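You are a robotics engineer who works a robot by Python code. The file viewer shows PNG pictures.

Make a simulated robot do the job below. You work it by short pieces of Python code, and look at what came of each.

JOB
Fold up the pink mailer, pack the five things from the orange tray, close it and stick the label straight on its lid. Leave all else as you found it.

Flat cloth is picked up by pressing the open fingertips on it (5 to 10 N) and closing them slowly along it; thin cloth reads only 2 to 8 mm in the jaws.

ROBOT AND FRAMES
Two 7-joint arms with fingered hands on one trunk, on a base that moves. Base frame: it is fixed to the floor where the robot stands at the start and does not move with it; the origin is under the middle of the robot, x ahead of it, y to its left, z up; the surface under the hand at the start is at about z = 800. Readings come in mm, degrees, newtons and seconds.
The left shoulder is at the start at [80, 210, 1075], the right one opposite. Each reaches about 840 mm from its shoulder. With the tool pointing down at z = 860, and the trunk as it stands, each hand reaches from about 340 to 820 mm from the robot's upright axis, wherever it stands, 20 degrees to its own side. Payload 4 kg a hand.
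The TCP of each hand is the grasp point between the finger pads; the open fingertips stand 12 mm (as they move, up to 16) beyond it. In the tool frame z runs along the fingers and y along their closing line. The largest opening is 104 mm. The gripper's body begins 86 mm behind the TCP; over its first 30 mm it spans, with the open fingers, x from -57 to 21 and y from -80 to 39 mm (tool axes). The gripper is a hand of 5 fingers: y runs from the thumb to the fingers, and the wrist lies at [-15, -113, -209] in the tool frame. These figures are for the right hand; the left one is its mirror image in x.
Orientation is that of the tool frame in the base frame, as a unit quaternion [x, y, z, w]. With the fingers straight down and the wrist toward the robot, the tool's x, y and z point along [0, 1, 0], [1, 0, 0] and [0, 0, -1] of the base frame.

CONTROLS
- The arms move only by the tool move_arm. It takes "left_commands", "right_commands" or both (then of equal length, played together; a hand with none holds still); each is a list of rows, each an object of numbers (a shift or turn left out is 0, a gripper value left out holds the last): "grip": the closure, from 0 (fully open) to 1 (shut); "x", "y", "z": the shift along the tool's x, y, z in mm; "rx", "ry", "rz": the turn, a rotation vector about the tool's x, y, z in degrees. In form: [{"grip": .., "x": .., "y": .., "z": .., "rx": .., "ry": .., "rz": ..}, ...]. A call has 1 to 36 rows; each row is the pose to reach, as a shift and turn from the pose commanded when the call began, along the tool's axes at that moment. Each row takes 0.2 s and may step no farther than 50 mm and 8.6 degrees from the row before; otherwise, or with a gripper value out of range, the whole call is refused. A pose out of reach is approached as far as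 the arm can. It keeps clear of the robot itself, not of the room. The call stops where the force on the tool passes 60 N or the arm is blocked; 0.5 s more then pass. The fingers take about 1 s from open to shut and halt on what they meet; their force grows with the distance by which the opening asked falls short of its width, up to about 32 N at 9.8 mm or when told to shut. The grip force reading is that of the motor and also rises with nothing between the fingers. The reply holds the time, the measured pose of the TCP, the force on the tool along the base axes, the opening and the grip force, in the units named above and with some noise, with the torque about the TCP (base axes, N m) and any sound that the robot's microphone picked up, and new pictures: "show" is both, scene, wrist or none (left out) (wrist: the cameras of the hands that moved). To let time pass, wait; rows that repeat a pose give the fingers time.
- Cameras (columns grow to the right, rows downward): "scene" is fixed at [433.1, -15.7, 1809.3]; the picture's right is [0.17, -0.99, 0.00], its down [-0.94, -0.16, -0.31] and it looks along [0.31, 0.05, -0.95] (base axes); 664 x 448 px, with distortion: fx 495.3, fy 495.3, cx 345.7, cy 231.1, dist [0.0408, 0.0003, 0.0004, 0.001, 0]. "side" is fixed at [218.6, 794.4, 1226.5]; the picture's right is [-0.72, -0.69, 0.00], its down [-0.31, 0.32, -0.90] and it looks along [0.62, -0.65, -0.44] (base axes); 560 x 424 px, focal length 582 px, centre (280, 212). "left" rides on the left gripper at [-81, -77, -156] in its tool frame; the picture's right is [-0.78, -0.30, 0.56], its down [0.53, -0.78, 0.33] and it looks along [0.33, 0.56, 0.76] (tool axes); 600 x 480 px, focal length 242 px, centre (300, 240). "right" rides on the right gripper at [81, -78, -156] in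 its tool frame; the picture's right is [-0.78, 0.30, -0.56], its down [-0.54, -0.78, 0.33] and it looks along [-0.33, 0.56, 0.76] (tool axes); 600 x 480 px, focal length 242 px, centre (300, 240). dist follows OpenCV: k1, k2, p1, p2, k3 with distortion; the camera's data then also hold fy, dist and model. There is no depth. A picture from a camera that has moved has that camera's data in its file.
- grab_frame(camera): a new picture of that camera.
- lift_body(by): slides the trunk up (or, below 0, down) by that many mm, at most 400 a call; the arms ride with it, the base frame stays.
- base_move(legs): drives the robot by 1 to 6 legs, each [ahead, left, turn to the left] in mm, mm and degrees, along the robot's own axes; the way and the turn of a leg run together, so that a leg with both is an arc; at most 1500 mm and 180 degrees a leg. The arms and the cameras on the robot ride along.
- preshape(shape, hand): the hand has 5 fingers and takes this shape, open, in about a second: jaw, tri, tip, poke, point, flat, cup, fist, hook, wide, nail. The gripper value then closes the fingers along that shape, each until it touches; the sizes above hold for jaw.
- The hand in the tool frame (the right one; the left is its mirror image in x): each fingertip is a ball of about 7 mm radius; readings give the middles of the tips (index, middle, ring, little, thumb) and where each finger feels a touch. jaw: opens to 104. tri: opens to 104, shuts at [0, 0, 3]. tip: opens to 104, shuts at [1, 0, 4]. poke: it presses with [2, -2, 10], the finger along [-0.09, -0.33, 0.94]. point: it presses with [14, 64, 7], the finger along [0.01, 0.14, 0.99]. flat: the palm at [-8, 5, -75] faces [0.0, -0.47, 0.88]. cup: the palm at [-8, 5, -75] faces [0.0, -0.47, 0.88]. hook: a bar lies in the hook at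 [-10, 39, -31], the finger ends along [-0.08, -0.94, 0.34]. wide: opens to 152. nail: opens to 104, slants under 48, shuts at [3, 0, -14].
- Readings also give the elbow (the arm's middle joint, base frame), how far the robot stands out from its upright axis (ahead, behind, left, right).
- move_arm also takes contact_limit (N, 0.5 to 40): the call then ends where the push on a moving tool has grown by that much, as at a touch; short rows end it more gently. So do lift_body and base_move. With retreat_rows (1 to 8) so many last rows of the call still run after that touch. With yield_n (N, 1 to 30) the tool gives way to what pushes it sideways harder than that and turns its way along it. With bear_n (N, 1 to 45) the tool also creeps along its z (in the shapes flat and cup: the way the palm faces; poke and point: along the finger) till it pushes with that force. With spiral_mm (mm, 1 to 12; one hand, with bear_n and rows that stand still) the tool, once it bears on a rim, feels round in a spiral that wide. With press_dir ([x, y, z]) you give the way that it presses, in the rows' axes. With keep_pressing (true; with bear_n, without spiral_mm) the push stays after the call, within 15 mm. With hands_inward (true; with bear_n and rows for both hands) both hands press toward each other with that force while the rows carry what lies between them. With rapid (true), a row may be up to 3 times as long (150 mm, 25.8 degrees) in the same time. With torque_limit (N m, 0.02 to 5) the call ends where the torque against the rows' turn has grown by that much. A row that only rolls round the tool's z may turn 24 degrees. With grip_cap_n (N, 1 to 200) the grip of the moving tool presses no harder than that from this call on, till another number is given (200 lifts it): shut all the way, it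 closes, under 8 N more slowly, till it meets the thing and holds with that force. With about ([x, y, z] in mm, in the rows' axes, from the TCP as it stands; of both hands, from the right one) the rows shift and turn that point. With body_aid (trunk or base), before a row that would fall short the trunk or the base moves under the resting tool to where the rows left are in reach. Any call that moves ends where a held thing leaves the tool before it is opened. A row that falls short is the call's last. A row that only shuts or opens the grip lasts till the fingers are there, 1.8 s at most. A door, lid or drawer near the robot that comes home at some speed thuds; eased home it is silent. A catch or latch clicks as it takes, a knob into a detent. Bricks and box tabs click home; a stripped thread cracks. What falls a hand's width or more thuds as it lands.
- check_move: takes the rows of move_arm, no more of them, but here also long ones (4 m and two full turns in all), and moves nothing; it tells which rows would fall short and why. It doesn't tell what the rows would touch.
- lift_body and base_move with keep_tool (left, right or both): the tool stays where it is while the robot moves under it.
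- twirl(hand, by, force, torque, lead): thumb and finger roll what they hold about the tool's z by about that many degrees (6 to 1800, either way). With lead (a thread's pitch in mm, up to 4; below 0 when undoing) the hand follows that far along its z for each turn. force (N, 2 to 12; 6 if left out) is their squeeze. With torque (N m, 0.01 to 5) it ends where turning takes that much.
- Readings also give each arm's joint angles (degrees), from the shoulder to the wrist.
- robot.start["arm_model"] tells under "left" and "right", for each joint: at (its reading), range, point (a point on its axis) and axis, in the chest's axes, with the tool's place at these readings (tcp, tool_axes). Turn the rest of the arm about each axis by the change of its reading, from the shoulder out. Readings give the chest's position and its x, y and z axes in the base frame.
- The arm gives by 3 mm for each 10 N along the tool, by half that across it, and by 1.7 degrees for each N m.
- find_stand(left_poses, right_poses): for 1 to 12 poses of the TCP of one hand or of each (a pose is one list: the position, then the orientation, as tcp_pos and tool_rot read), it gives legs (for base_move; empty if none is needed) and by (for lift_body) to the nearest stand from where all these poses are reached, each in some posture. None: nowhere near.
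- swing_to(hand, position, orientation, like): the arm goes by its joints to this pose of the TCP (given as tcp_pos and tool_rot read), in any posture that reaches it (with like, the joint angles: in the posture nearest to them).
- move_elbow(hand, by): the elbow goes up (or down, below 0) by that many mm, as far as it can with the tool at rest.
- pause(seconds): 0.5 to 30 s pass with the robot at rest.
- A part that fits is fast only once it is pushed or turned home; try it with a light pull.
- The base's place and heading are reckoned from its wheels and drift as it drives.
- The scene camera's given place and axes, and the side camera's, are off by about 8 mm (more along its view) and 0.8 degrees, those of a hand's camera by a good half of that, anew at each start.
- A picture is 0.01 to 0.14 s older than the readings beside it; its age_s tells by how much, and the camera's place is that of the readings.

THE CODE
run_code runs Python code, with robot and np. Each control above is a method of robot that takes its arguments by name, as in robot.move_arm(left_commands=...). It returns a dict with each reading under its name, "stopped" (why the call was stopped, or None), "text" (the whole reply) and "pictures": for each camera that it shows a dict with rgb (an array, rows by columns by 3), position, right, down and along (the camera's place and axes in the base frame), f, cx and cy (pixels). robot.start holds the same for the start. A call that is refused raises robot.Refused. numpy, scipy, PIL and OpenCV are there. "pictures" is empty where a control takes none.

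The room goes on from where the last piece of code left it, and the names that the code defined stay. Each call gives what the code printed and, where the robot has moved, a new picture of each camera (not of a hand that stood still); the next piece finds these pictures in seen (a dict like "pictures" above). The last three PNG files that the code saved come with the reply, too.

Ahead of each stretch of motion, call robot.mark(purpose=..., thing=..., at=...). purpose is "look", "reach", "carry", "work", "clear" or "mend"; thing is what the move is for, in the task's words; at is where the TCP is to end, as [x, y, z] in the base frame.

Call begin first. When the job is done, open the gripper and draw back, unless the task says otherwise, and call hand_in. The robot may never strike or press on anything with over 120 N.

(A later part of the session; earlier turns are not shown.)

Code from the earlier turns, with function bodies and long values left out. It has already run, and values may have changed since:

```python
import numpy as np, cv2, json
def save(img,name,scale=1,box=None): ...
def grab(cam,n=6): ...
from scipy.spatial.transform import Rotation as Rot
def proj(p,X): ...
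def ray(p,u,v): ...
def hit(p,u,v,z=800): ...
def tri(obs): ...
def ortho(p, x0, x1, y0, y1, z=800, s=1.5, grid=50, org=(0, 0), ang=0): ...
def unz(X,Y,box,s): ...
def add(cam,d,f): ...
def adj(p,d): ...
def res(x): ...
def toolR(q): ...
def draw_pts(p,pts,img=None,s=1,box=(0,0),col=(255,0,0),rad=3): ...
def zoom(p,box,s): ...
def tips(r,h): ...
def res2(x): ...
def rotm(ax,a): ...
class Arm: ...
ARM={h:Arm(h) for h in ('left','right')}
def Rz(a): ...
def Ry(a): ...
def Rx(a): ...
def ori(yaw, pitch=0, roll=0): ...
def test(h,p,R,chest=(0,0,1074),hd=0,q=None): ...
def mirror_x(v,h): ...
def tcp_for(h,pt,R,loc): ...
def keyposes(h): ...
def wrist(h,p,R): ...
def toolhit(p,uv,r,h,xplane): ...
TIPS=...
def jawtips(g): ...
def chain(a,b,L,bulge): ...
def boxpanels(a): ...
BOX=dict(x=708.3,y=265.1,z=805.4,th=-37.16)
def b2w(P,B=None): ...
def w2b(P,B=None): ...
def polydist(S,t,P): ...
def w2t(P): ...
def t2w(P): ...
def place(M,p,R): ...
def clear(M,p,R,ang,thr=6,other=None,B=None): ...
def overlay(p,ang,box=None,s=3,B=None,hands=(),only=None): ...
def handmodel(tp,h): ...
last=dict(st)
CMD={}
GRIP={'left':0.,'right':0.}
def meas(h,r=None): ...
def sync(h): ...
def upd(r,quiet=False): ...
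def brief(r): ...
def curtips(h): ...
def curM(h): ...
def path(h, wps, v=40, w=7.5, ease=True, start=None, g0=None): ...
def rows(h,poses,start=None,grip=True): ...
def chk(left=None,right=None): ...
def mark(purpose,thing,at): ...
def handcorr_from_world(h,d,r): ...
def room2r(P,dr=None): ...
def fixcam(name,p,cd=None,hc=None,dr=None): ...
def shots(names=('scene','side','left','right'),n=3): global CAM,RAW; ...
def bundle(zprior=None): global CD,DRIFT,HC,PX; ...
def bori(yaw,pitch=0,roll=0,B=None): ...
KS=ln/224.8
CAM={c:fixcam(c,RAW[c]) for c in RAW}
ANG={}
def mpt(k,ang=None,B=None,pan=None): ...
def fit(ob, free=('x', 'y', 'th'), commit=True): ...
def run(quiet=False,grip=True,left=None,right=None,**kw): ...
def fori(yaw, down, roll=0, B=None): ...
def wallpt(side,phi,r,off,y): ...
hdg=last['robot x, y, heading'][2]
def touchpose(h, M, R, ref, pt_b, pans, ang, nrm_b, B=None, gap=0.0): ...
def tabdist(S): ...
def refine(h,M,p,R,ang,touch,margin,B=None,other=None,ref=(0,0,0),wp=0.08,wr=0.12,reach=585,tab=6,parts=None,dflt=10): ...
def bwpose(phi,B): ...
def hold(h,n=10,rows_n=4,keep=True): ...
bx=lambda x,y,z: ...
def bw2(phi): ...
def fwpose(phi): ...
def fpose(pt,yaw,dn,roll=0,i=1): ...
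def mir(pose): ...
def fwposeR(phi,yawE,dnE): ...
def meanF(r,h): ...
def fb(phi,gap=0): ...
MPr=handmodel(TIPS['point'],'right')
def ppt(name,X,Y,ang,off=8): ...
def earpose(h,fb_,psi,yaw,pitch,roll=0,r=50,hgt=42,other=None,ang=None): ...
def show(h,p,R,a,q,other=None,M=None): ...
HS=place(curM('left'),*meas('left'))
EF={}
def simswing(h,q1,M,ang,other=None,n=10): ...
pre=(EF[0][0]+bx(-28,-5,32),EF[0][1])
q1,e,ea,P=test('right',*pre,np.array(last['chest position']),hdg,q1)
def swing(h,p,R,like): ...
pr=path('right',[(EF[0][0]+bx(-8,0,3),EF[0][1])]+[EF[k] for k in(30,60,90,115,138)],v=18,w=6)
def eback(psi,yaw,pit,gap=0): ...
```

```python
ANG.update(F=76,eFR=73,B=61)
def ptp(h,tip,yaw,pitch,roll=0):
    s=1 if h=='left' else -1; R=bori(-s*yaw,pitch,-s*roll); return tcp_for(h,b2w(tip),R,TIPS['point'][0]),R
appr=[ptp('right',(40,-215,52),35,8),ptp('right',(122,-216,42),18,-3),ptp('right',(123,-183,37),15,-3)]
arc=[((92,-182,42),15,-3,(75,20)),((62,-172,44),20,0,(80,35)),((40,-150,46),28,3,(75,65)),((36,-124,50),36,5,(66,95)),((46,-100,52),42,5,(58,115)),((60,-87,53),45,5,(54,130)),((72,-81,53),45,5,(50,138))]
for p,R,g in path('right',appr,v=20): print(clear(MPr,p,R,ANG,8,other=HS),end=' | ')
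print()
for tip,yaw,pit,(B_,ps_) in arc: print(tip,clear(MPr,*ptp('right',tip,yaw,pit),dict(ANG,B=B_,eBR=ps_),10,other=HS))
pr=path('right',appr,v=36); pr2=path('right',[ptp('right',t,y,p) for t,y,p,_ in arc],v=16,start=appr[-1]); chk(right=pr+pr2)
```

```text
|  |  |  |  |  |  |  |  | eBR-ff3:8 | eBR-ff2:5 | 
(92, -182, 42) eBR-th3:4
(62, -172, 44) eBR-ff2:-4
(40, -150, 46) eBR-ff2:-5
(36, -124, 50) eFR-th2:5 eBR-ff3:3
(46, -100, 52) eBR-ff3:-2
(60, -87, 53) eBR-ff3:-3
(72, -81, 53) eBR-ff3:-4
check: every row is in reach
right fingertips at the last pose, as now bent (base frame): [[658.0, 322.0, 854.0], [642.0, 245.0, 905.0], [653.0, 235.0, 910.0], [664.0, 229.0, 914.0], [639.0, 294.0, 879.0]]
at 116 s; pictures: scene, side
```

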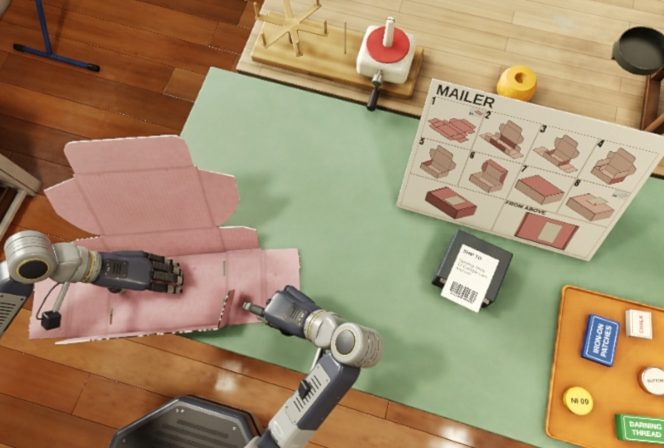

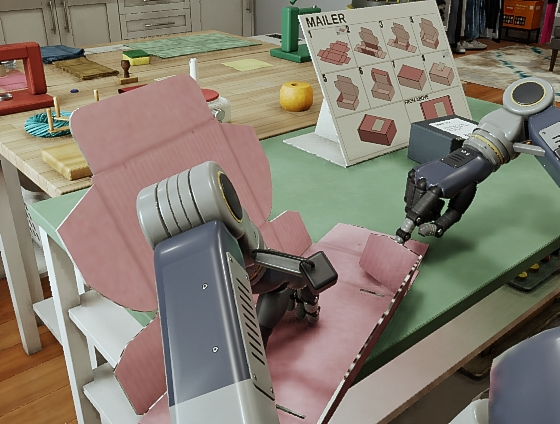

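```python
mark('reach','pink mailer',appr[-1][0])
r=run(right=pr,grip=False,quiet=True)
mark('work','pink mailer',pr2[-1][0])
if not r['bad']: r=run(right=path('right',[ptp('right',t,y,p) for t,y,p,_ in arc[:6]],v=16),grip=False); print(w2b(tips(last,'right'))[0])
shots(); save(overlay(CAM['right'],dict(ANG,B=54,eBR=130),(100,0,550,400),3),'a.png'); save(overlay(CAM['scene'],dict(ANG,B=54,eBR=130),(130,190,330,350),6),'b.png')
```

```text
t 120.3 stopped: None
  left box [ 7.8 36.2  9.3] w [566.1, 419.8, 811.8] F [0.9, 2.5, 21.5] gap 94.0 gf 0.1 elb [339.4, 693.4, 875.6]
  right box [  25.3 -141.3   46.7] w [629.7, 253.2, 849.2] F [-1.4, -0.3, 0.4] gap 0.0 gf 0.1 elb [326.8, 143.6, 882.2]
  > left_still pressing with: 22
  > left_touch: [-, [9.1, 62.3, 11.4], -, -, [-4.1, -66.1, 8.1]]
  > right_touch: [[13.0, 68.1, 4.3], -, -, -, -]
  > right joints allow a turn about the tool's z of: [230.0, -130.0]
[ 57.9 -86.7  52. ]
at 121 s; pictures: scene, right, side, a.png, b.png
```

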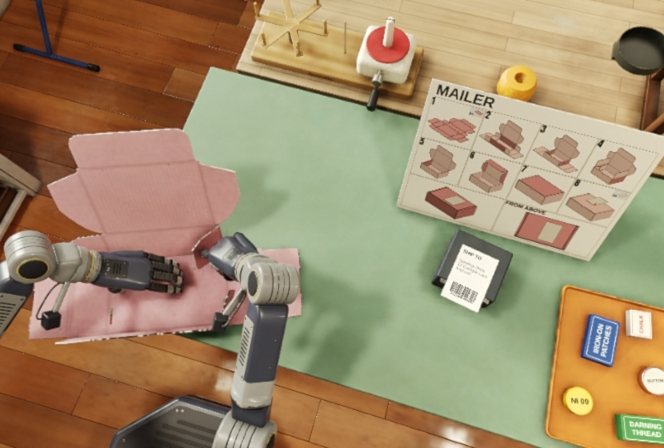

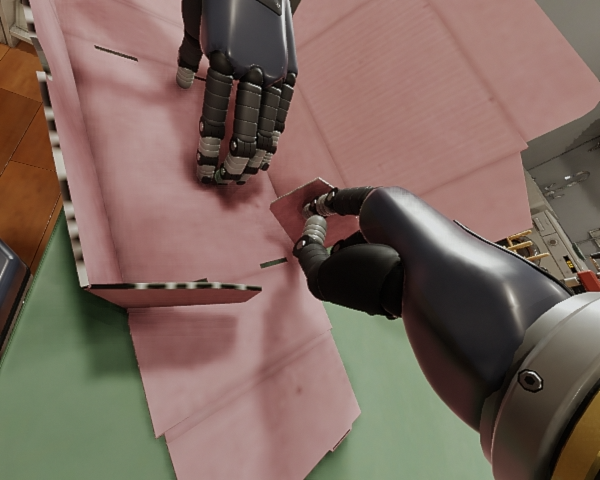

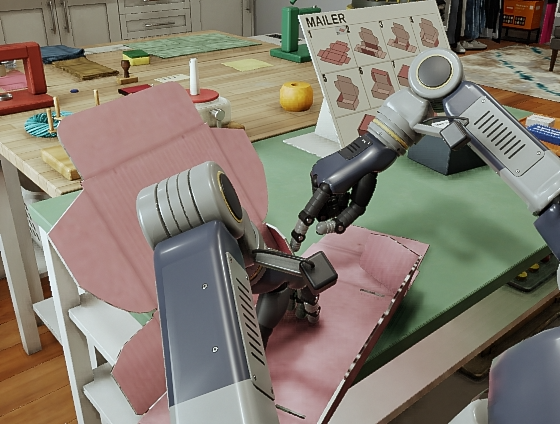

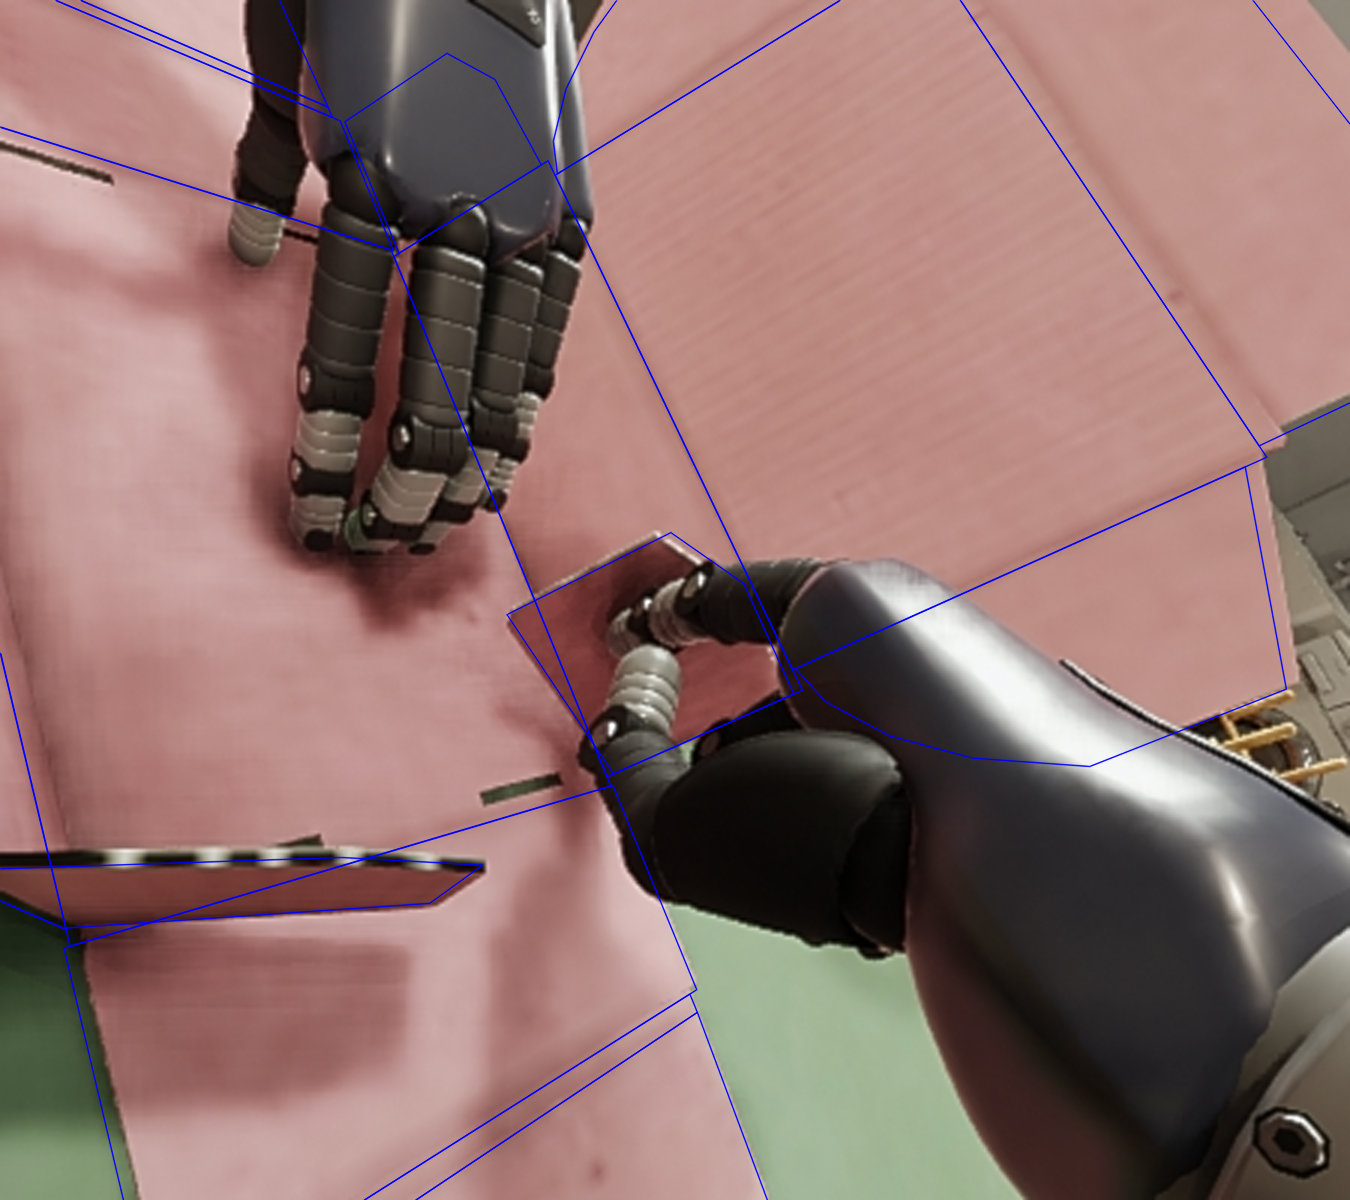

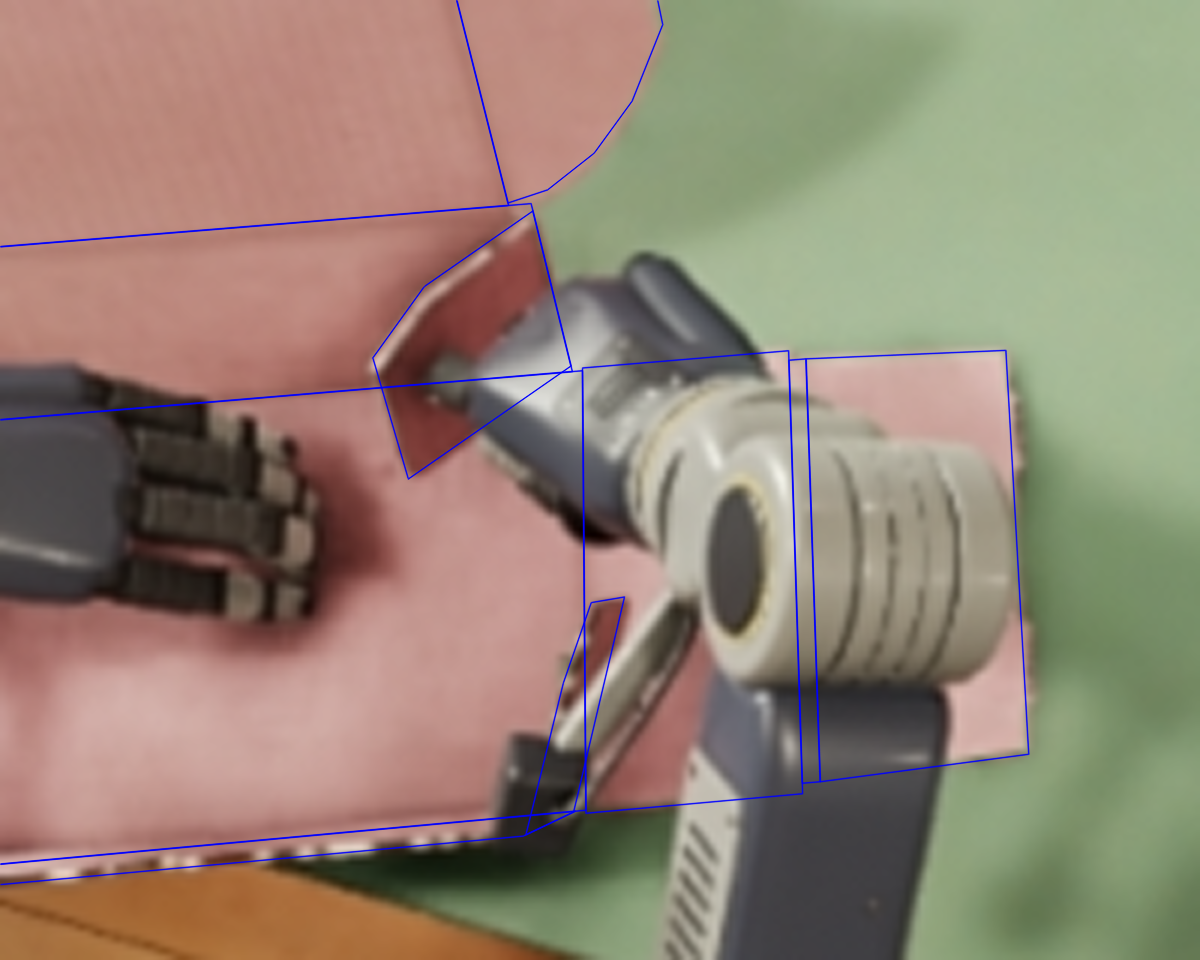

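```python
r=run(right=path('right',[ptp('right',(72,-79,53),45,5)],v=8)+[(*ptp('right',(72,-79,53),45,5),None)],grip=False)
out=[ptp('right',(44,-104,54),48,5),ptp('right',(30,-135,60),52,5),ptp('right',(22,-172,78),62,5),ptp('right',(22,-165,125),78,0,-10)]
pr=path('right',out,v=26); print([clear(MPr,p,R,dict(ANG,eBR=73),5) for p,R,g in pr])
mark('clear','pink mailer',out[-1][0])
r=run(right=pr,grip=False)
upd(robot.preshape(shape='tri',hand='right'),True); GRIP['right']=0
shots(); save(overlay(CAM['right'],dict(ANG,eBR=75),(0,0,600,480),2),'a.png'); save(overlay(CAM['scene'],dict(ANG,eBR=75),(130,190,330,350),6),'b.png')
```

```text
t 124.4 stopped: None
  left box [ 7.9 36.3  9.4] w [566.1, 419.9, 811.9] F [1.3, 2.4, 21.2] gap 94.0 gf 0.0 elb [339.0, 691.8, 876.7]
  right box [  36.4 -134.4   46.8] w [638.6, 262.8, 849.3] F [-1.2, -0.4, 0.5] gap 0.0 gf 0.0 elb [335.0, 145.4, 883.5]
  > left_still pressing with: 22
  > left_touch: [-, [8.8, 61.2, 11.4], -, -, [-3.0, -64.9, 7.6]]
  > right_touch: [[9.6, 69.4, 5.1], -, -, -, -]
  > right joints allow a turn about the tool's z of: [210.0, -100.0]
['eBR-mf2:-9', 'eBR-mf1:3', '', 'eBR-ff3:-4', '', '', '', '', '']
t 126.6 stopped: None
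  left box [ 7.8 36.1  9.2] w [566.1, 419.7, 811.7] F [0.7, 2.2, 20.9] gap 93.8 gf 0.0 elb [339.9, 693.9, 876.1]
  right box [  22.4 -232.1  127.1] w [650.9, 164.8, 929.6] F [-0.4, 0.9, -0.4] gap 96.4 gf 0.0 elb [384.3, 77.2, 967.6]
  > left_still pressing with: 22
  > left_touch: [-, [8.7, 62.5, 11.1], -, -, [-4.2, -64.4, 7.6]]
  > right joints allow a turn about the tool's z of: [280.0, -90.0]
at 129 s; pictures: scene, right, side, a.png, b.png
```

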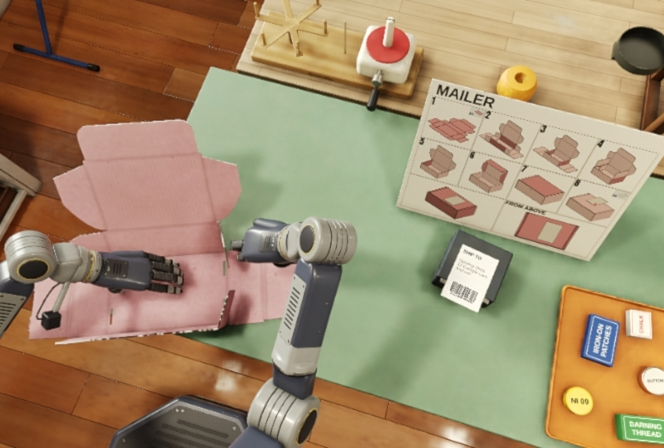

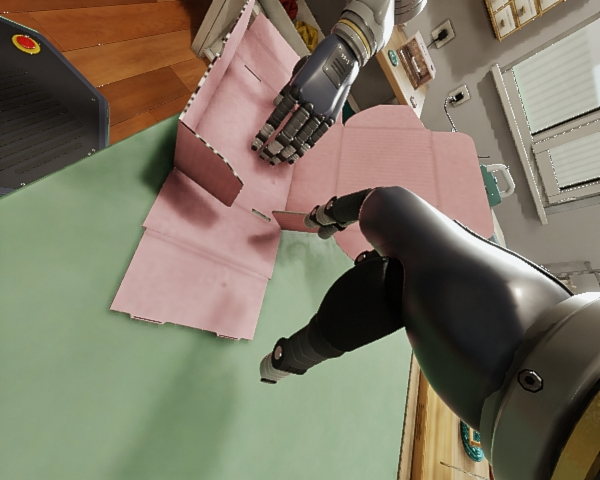

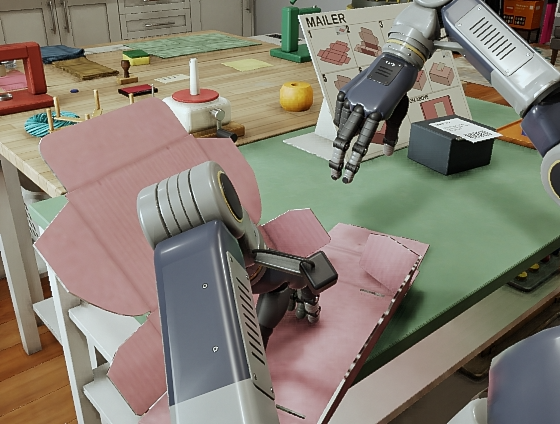

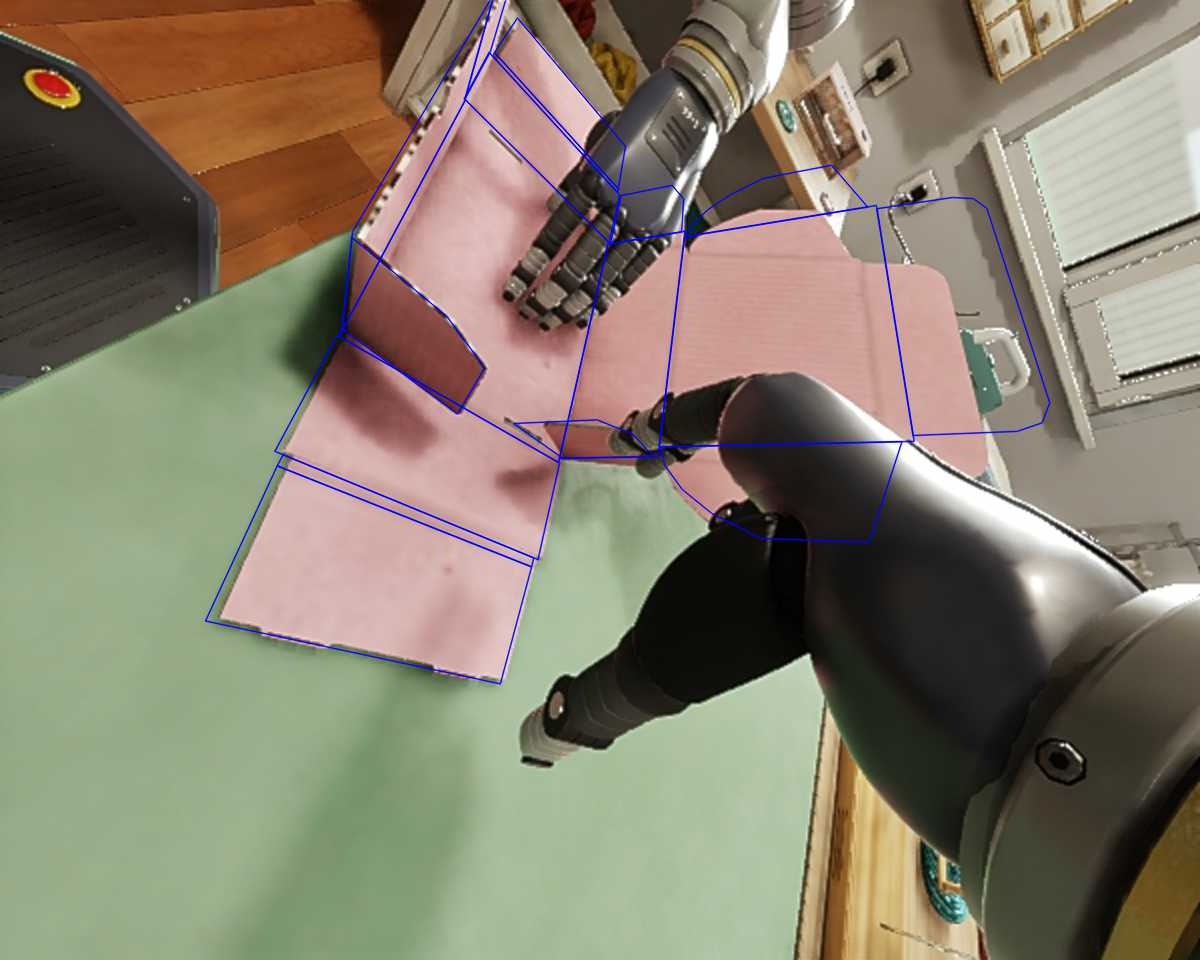

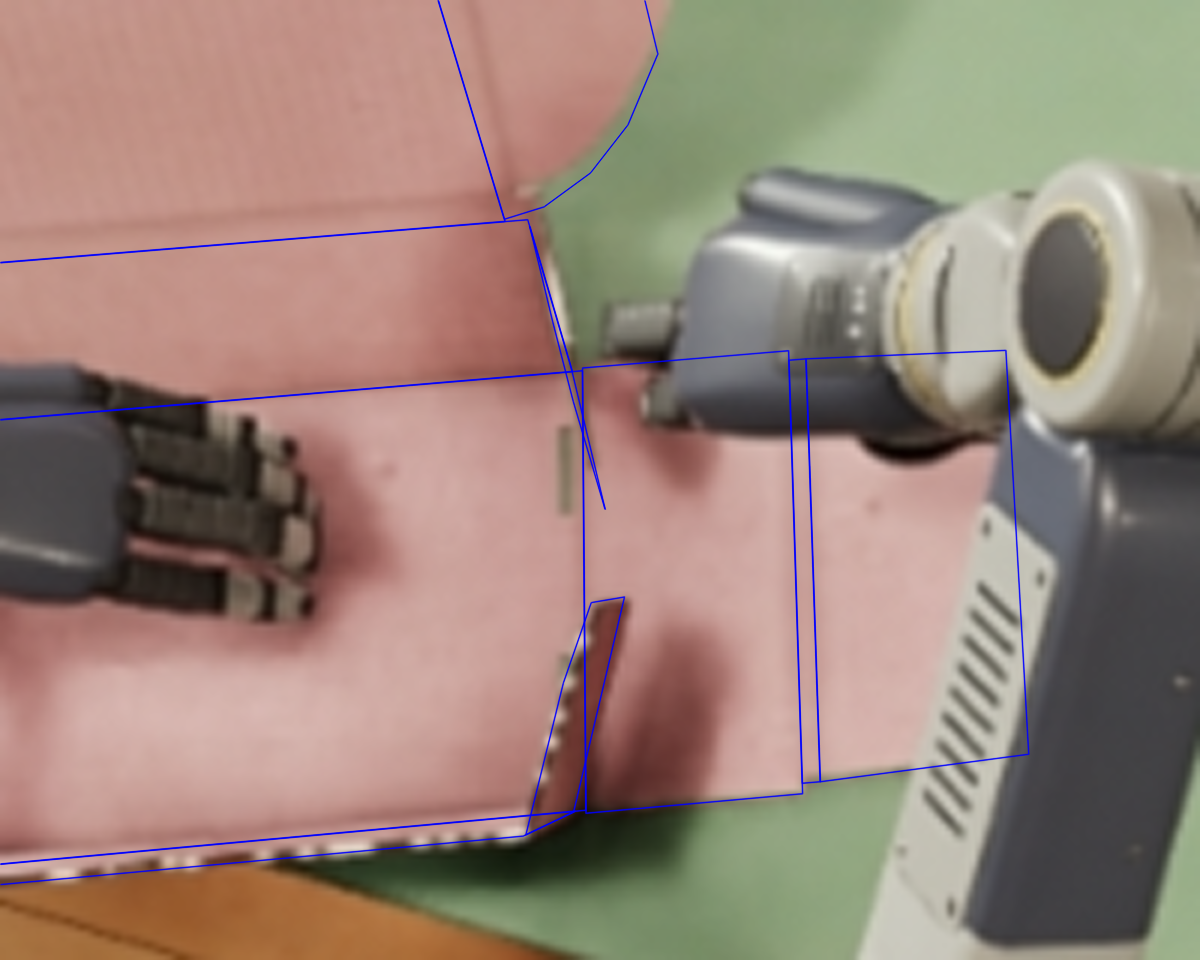

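```python
ANG.update(B=48,eBR=78)
fit([('side',(0,0),1,dict(wL=(34,244),lidL=(67,193),eRB0=(329,240),eRB=(311,209),eRB2=(293,210))),('scene',(0,0),1,dict(wL=(55,181),lidL=(82,161),lidR=(204,156),wR=(236,166))),('right',(0,0),2,dict(wL=(820,210),lidL=(862,262),eRB0=(545,422),hL=(688,250)))],free=('B','lid','eBR'))
save(overlay(CAM['side'],ANG,(0,60,460,424),3),'a.png')
TRI1=np.array([[9,7,3.8],[-9.5,6.7,4],[-24.6,-8,-58],[-36,-8.5,-62],[0,-7,3.2]])
def tritips(g): return np.array([[8.5,59.2,2.4],[-9.5,59.4,4.7],[-24.7,-7,-54],[-36.6,-8.3,-56.4],[5,-54.3,4.2]])*(1-g)+TRI1*g
MT1=handmodel(TRI1,'right')
def earframe(ang):
    t=boxpanels(ang)['eBR'][0]; return Rz(BOX['th'])@t[0], b2w(t[1])
def eargrip(ang,rollE,pitchE,r=46,hgt=47):
    Re,te=earframe(ang)   # ear-local: +X up the wall, -Y along the ear, +z inner face
    R0=np.c_[[0,-1,0],[0,0,1],[-1,0,0]].astype(float)
    R=Re@R0@Ry(rollE)@Rx(pitchE); c=te+Re@np.array([(76.5+hgt)*KS,-(115.5+r)*KS,-0.8])
    return c-R[:,2]*3.5,R
q=np.array(last['right_joint angles'])
for rollE in(-10,-20,-30):
  for pitchE in (0,-10):
    for a in(ANG,dict(ANG,B=92,eBR=118)):
        p,R=eargrip(a,rollE,pitchE); q,e,ea,P=test('right',p,R,np.array(last['chest position']),hdg,q)
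        print(rollE,pitchE,w2b(p),'z',R[:,2]@Rz(BOX['th']),q,e,round(np.linalg.norm(P[5]-P[1])),clear(MT1,p,R,a,8,other=HS))
```

```text
{'B': 49.4, 'lid': -0.2, 'eBR': 76.7} res {'si:eRB0': (3.9, -0.1), 'si:eRB2': (-2.8, -0.7), 'sc:wL': (-3.7, -2.3), 'sc:lidR': (-4.7, -2.4), 'ri:lidL': (-1.0, -3.3), 'ri:eRB0': (-3.3, -0.6)}
-10 0 [  76.5 -129.6   69. ] z [-0.5  0.  -0.9] [  -5.8   83.2  -22.6    2.    56.7 -112.6  -98.6] 46.3 599 lid-palm:5 eBR-th3:-1 wR-palm:2
-10 0 [ 33.9 -96.3  49.9] z [ 0.2 -0.1 -1. ] [ 16.1  45.2 -35.7  81.7  53.9 -87.5 -56. ] 0.0 428 lid-lf1:-6 eBR-th3:-1 wR-palm:-0
-10 -10 [  76.6 -130.2   68.9] z [-0.5  0.2 -0.8] [  -2.4   81.3  -31.3    2.    74.6 -112.8  -96. ] 50.2 599 lid-lf1:8 eBR-th3:-1 wR-palm:-3
-10 -10 [ 33.7 -96.8  49.8] z [ 0.3  0.1 -1. ] [ 24.5  44.  -41.9  81.2  66.8 -80.1 -61.7] 0.0 430 lid-lf1:-1 eBR-th3:-1 wR-lf1:2
-20 0 [  76.  -129.8   69.3] z [-0.4  0.1 -0.9] [  -4.5   83.6  -43.7    2.    79.5 -109.6 -103.3] 30.7 599 eBR-th3:-1
-20 0 [ 33.4 -96.   49.7] z [ 0.3 -0.2 -0.9] [ 28.9  47.  -55.9  90.4  56.1 -74.  -52.3] 0.0 395 lid-lf1:4 eBR-th3:-1
-20 -10 [  76.  -130.3   69.1] z [-0.4  0.2 -0.9] [  -1.4   81.6  -43.6    2.    88.1 -110.5 -102.2] 36.1 599 eBR-th3:-1
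-20 -10 [ 33.2 -96.5  49.7] z [ 0.4 -0.  -0.9] [ 32.8  42.6 -53.4  89.   65.7 -70.3 -63.5] 0.0 400 eBR-th3:-1
-30 0 [  75.4 -129.9   69.4] z [-0.2  0.1 -1. ] [  -3.3   83.6  -48.5    2.    86.6 -107.1 -108.4] 15.8 599 eBR-th3:-1
-30 0 [ 32.9 -95.7  49.4] z [ 0.5 -0.2 -0.9] [ 33.8  42.8 -62.   97.5  47.9 -67.  -53.4] 0.0 365 eBR-th3:-1
-30 -10 [  75.5 -130.5   69.3] z [-0.2  0.3 -0.9] [  -0.4   81.5  -45.1    2.    91.4 -108.5 -108.5] 22.5 599 eBR-th3:-1
-30 -10 [ 32.7 -96.3  49.4] z [ 0.5 -0.1 -0.8] [ 36.4  36.7 -56.   95.4  58.8 -64.9 -68.7] 0.0 374 eBR-th3:-1
at 129 s; pictures: a.png
```

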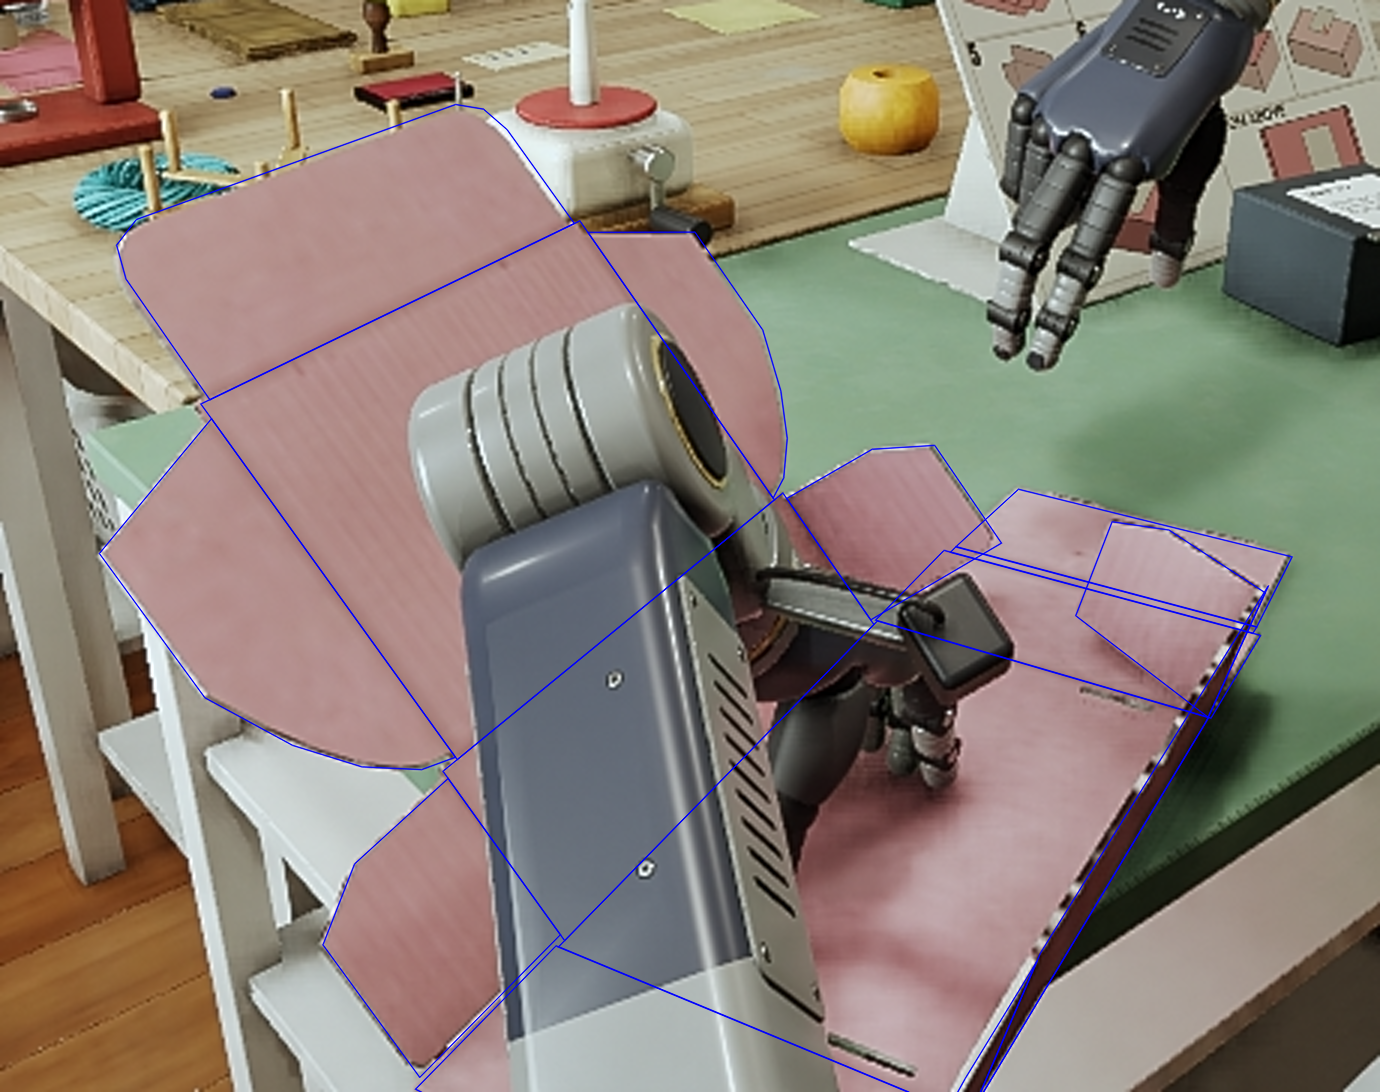

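```python
a0=dict(ANG,eBR=88); G0=eargrip(a0,-42,0,r=50,hgt=46)
q,e,ea,P=test('right',*G0,np.array(last['chest position']),hdg,np.array(last['right_joint angles'])); print(w2b(G0[0]),q,e,round(np.linalg.norm(P[5]-P[1])))
Mh=handmodel(tritips(0.58),'right')
above=(G0[0]-G0[1][:,2]*48,G0[1])
pr=path('right',[(*above,0.58),(*G0,0.58)],v=30)
print([clear(handmodel(tritips(g),'right'),p,R,ANG,6,other=HS) for p,R,g in pr])
seq=[(60,90,-40),(72,96,-37),(82,105,-33),(88,113,-30),(91,118,-28)]
wp=[eargrip(dict(ANG,B=b,eBR=e_),ro,0,r=50,hgt=46) for b,e_,ro in seq]
for (b,e_,ro),w_ in zip(seq,wp): print(w2b(w_[0]),clear(MT1,*w_,dict(ANG,B=b,eBR=e_),10,other=HS))
print('left holder vs upright lid:',clear(curM('left'),*meas('left'),dict(ANG,B=92),15))
chk(right=pr+path('right',wp,start=G0,v=14))
```

```text
[  69.8 -120.5   72.3] [   6.5   72.4  -41.3   34.2   78.3 -100.1  -90.7] 0.0 562
['', '', '', '', '', 'eBR-th3:5', 'eBR-th2:4']
[  56.7 -118.7   69.6] eBR-th3:-1
[  43.1 -113.1   63.7] eBR-th3:-1
[  34.2 -104.9   56.5] eBR-th3:-1
[ 30.9 -98.   51.6] eBR-th3:-1
[ 30.3 -93.8  49.2] eBR-th3:-1
left holder vs upright lid: base-th3:-1 B-lf1:14 lid-wrist:5 tuck-wrist:15 wL-wrist:-5 TABLE-th3:1
check: every row is in reach
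right fingertips at the last pose, as now bent (base frame): [[629.0, 359.0, 845.0], [645.0, 356.0, 853.0], [615.0, 294.0, 913.0], [622.0, 292.0, 923.0], [609.0, 242.0, 850.0]]
at 131 s; pictures: scene, side
```

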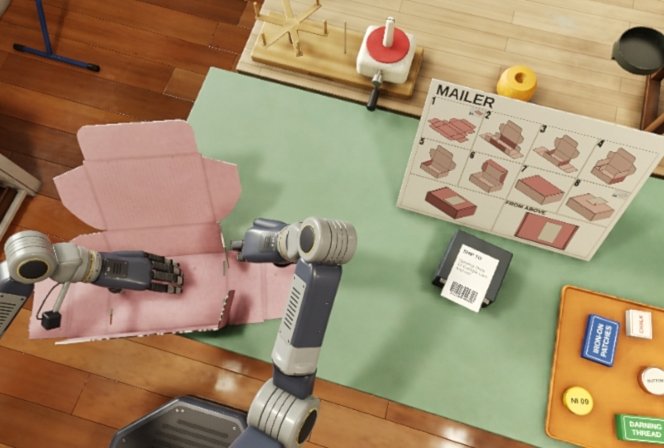

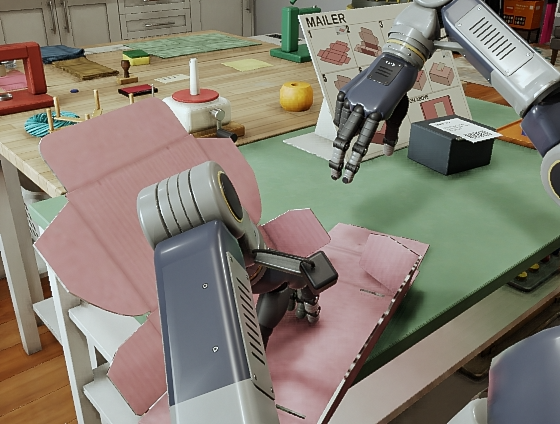

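```python
shots()
for e in pr: print(np.round(w2b(e[0])),e[2])
for e in wp: print(np.round(w2b(e[0])), np.round(Rz(BOX['th']).T@e[1][:,2],2), np.round(Rz(BOX['th']).T@e[1][:,1],2), e[2:] )
save(overlay(CAM['side'],ANG,None,2),'a.png')
save(overlay(CAM['scene'],ANG,(0,100,330,400),3),'b.png')
save(overlay(CAM['right'],ANG,None,1.5),'c.png')
```

```text
[  28. -218.  126.] 0.06779355527894808
[  39. -193.  124.] 0.20338066583684425
[  49. -167.  123.] 0.33896777639474046
[  60. -142.  121.] 0.4745548869526366
[  69. -122.  114.] 0.58
[  69. -121.   86.] 0.58
[  70. -121.   72.] 0.58
[  57. -119.   70.] [ 0.2  0.  -1. ] [-0.  1.  0.] ()
[  43. -113.   64.] [ 0.3 -0.1 -0.9] [ 0.1  1.  -0. ] ()
[  34. -105.   57.] [ 0.4 -0.1 -0.9] [ 0.3  1.  -0. ] ()
[ 31. -98.  52.] [ 0.4 -0.2 -0.9] [ 0.4  0.9 -0. ] ()
[ 30. -94.  49.] [ 0.4 -0.2 -0.9] [0.5 0.9 0. ] ()
at 134 s; pictures: a.png, b.png, c.png
```

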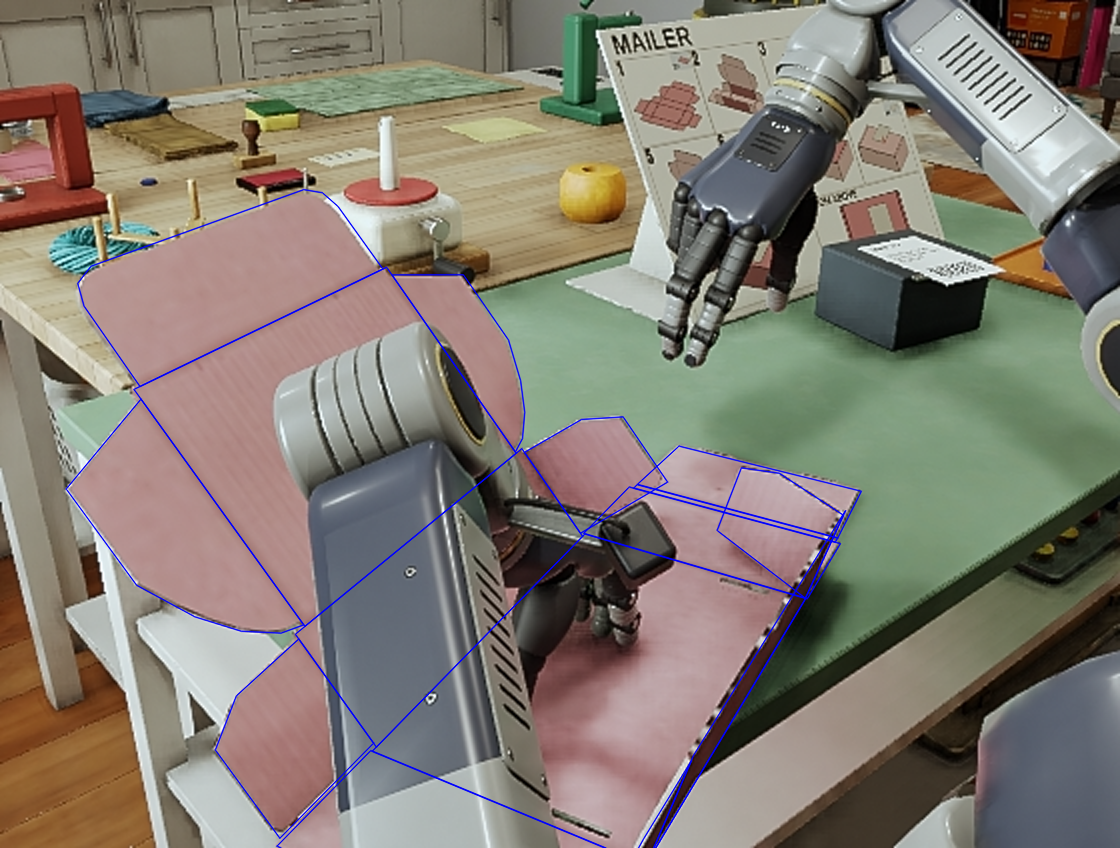

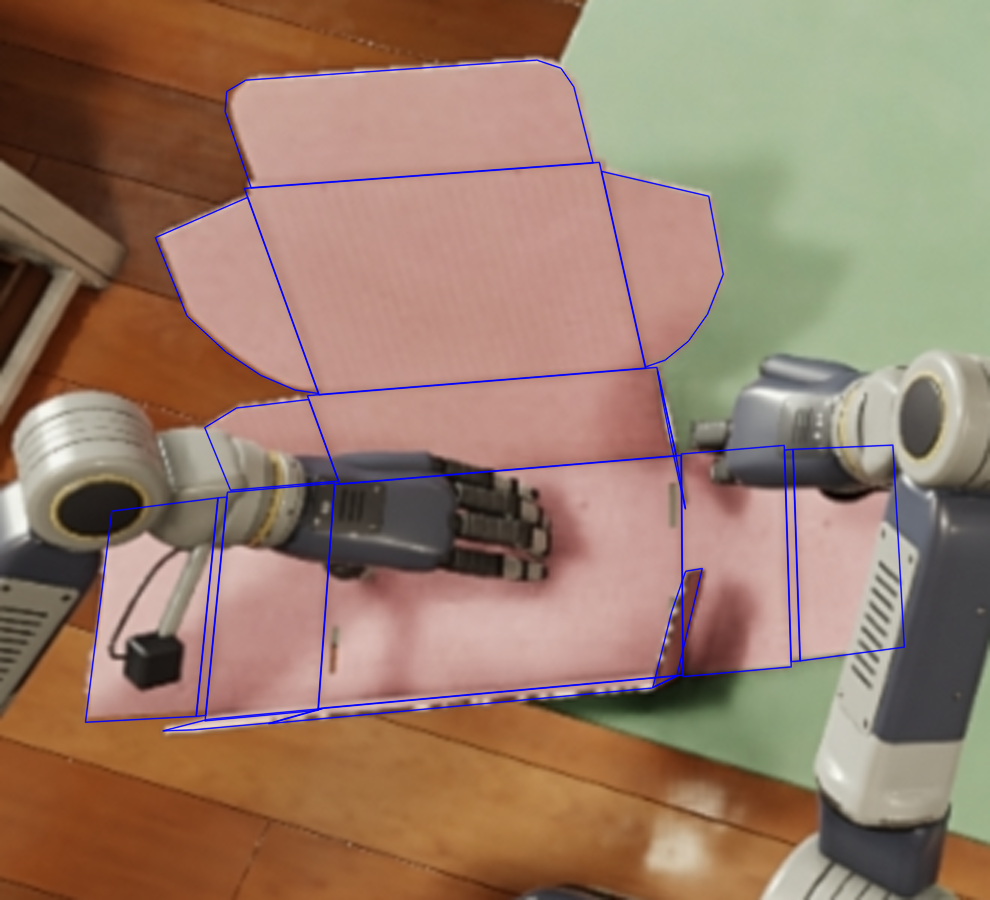

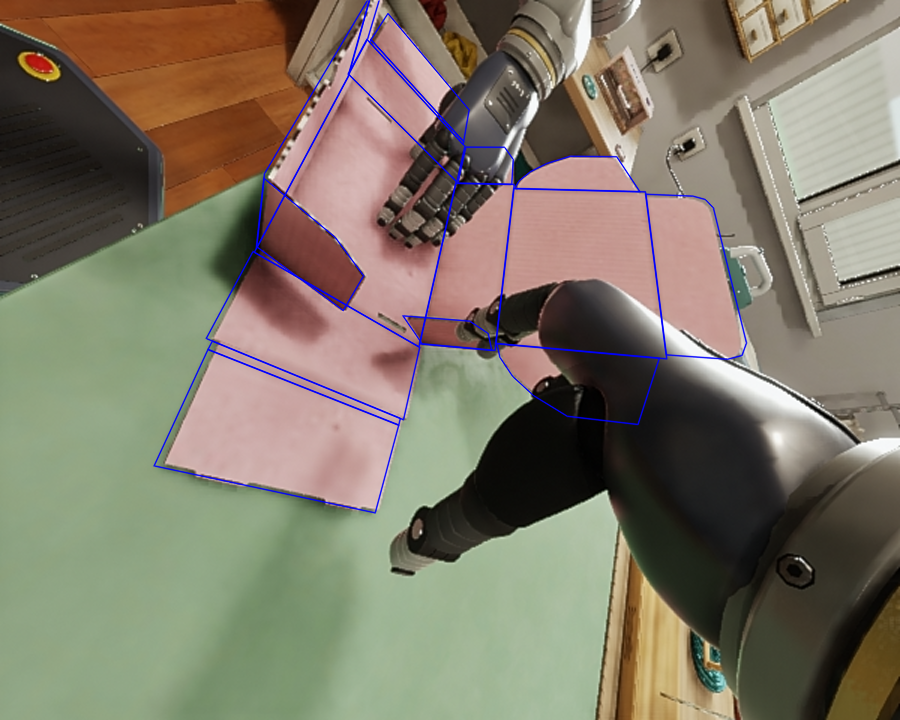

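```python
mark('reach','pink mailer: right back ear',pr[-1][0])
r=run(right=pr)
shots()
save(overlay(CAM['side'],ANG,(200,130,480,330),4),'a.png')
save(overlay(CAM['right'],ANG,None,1.5),'c.png')
save(overlay(CAM['left'],ANG,None,1.5),'b.png')
print(np.round(w2b(tips(last,'right')),1))
```

```text
t 135.5 stopped: None
  left box [ 7.8 36.2  9.4] w [566.1, 419.8, 811.9] F [1.4, 1.7, 20.9] gap 94.0 gf 0.1 elb [337.9, 694.9, 878.7]
  right box [  68.4 -119.8   73.3] w [665.6, 285.3, 875.8] F [0.7, -0.3, -0.2] gap 39.0 gf 0.0 elb [419.2, 135.5, 1000.1]
  > left_still pressing with: 22
  > left_touch: [-, [9.9, 62.3, 11.0], -, -, [-3.8, -65.8, 8.1]]
  > right joints allow a turn about the tool's z of: [230.0, -20.0]
[[  59.8  -94.3   70.4]
 [  76.4  -93.1   71. ]
 [  92.1 -127.3  129.5]
 [ 103.7 -128.1  136.5]
 [  68.7 -143.    70.7]]
at 137 s; pictures: scene, right, side, a.png, c.png, b.png
```

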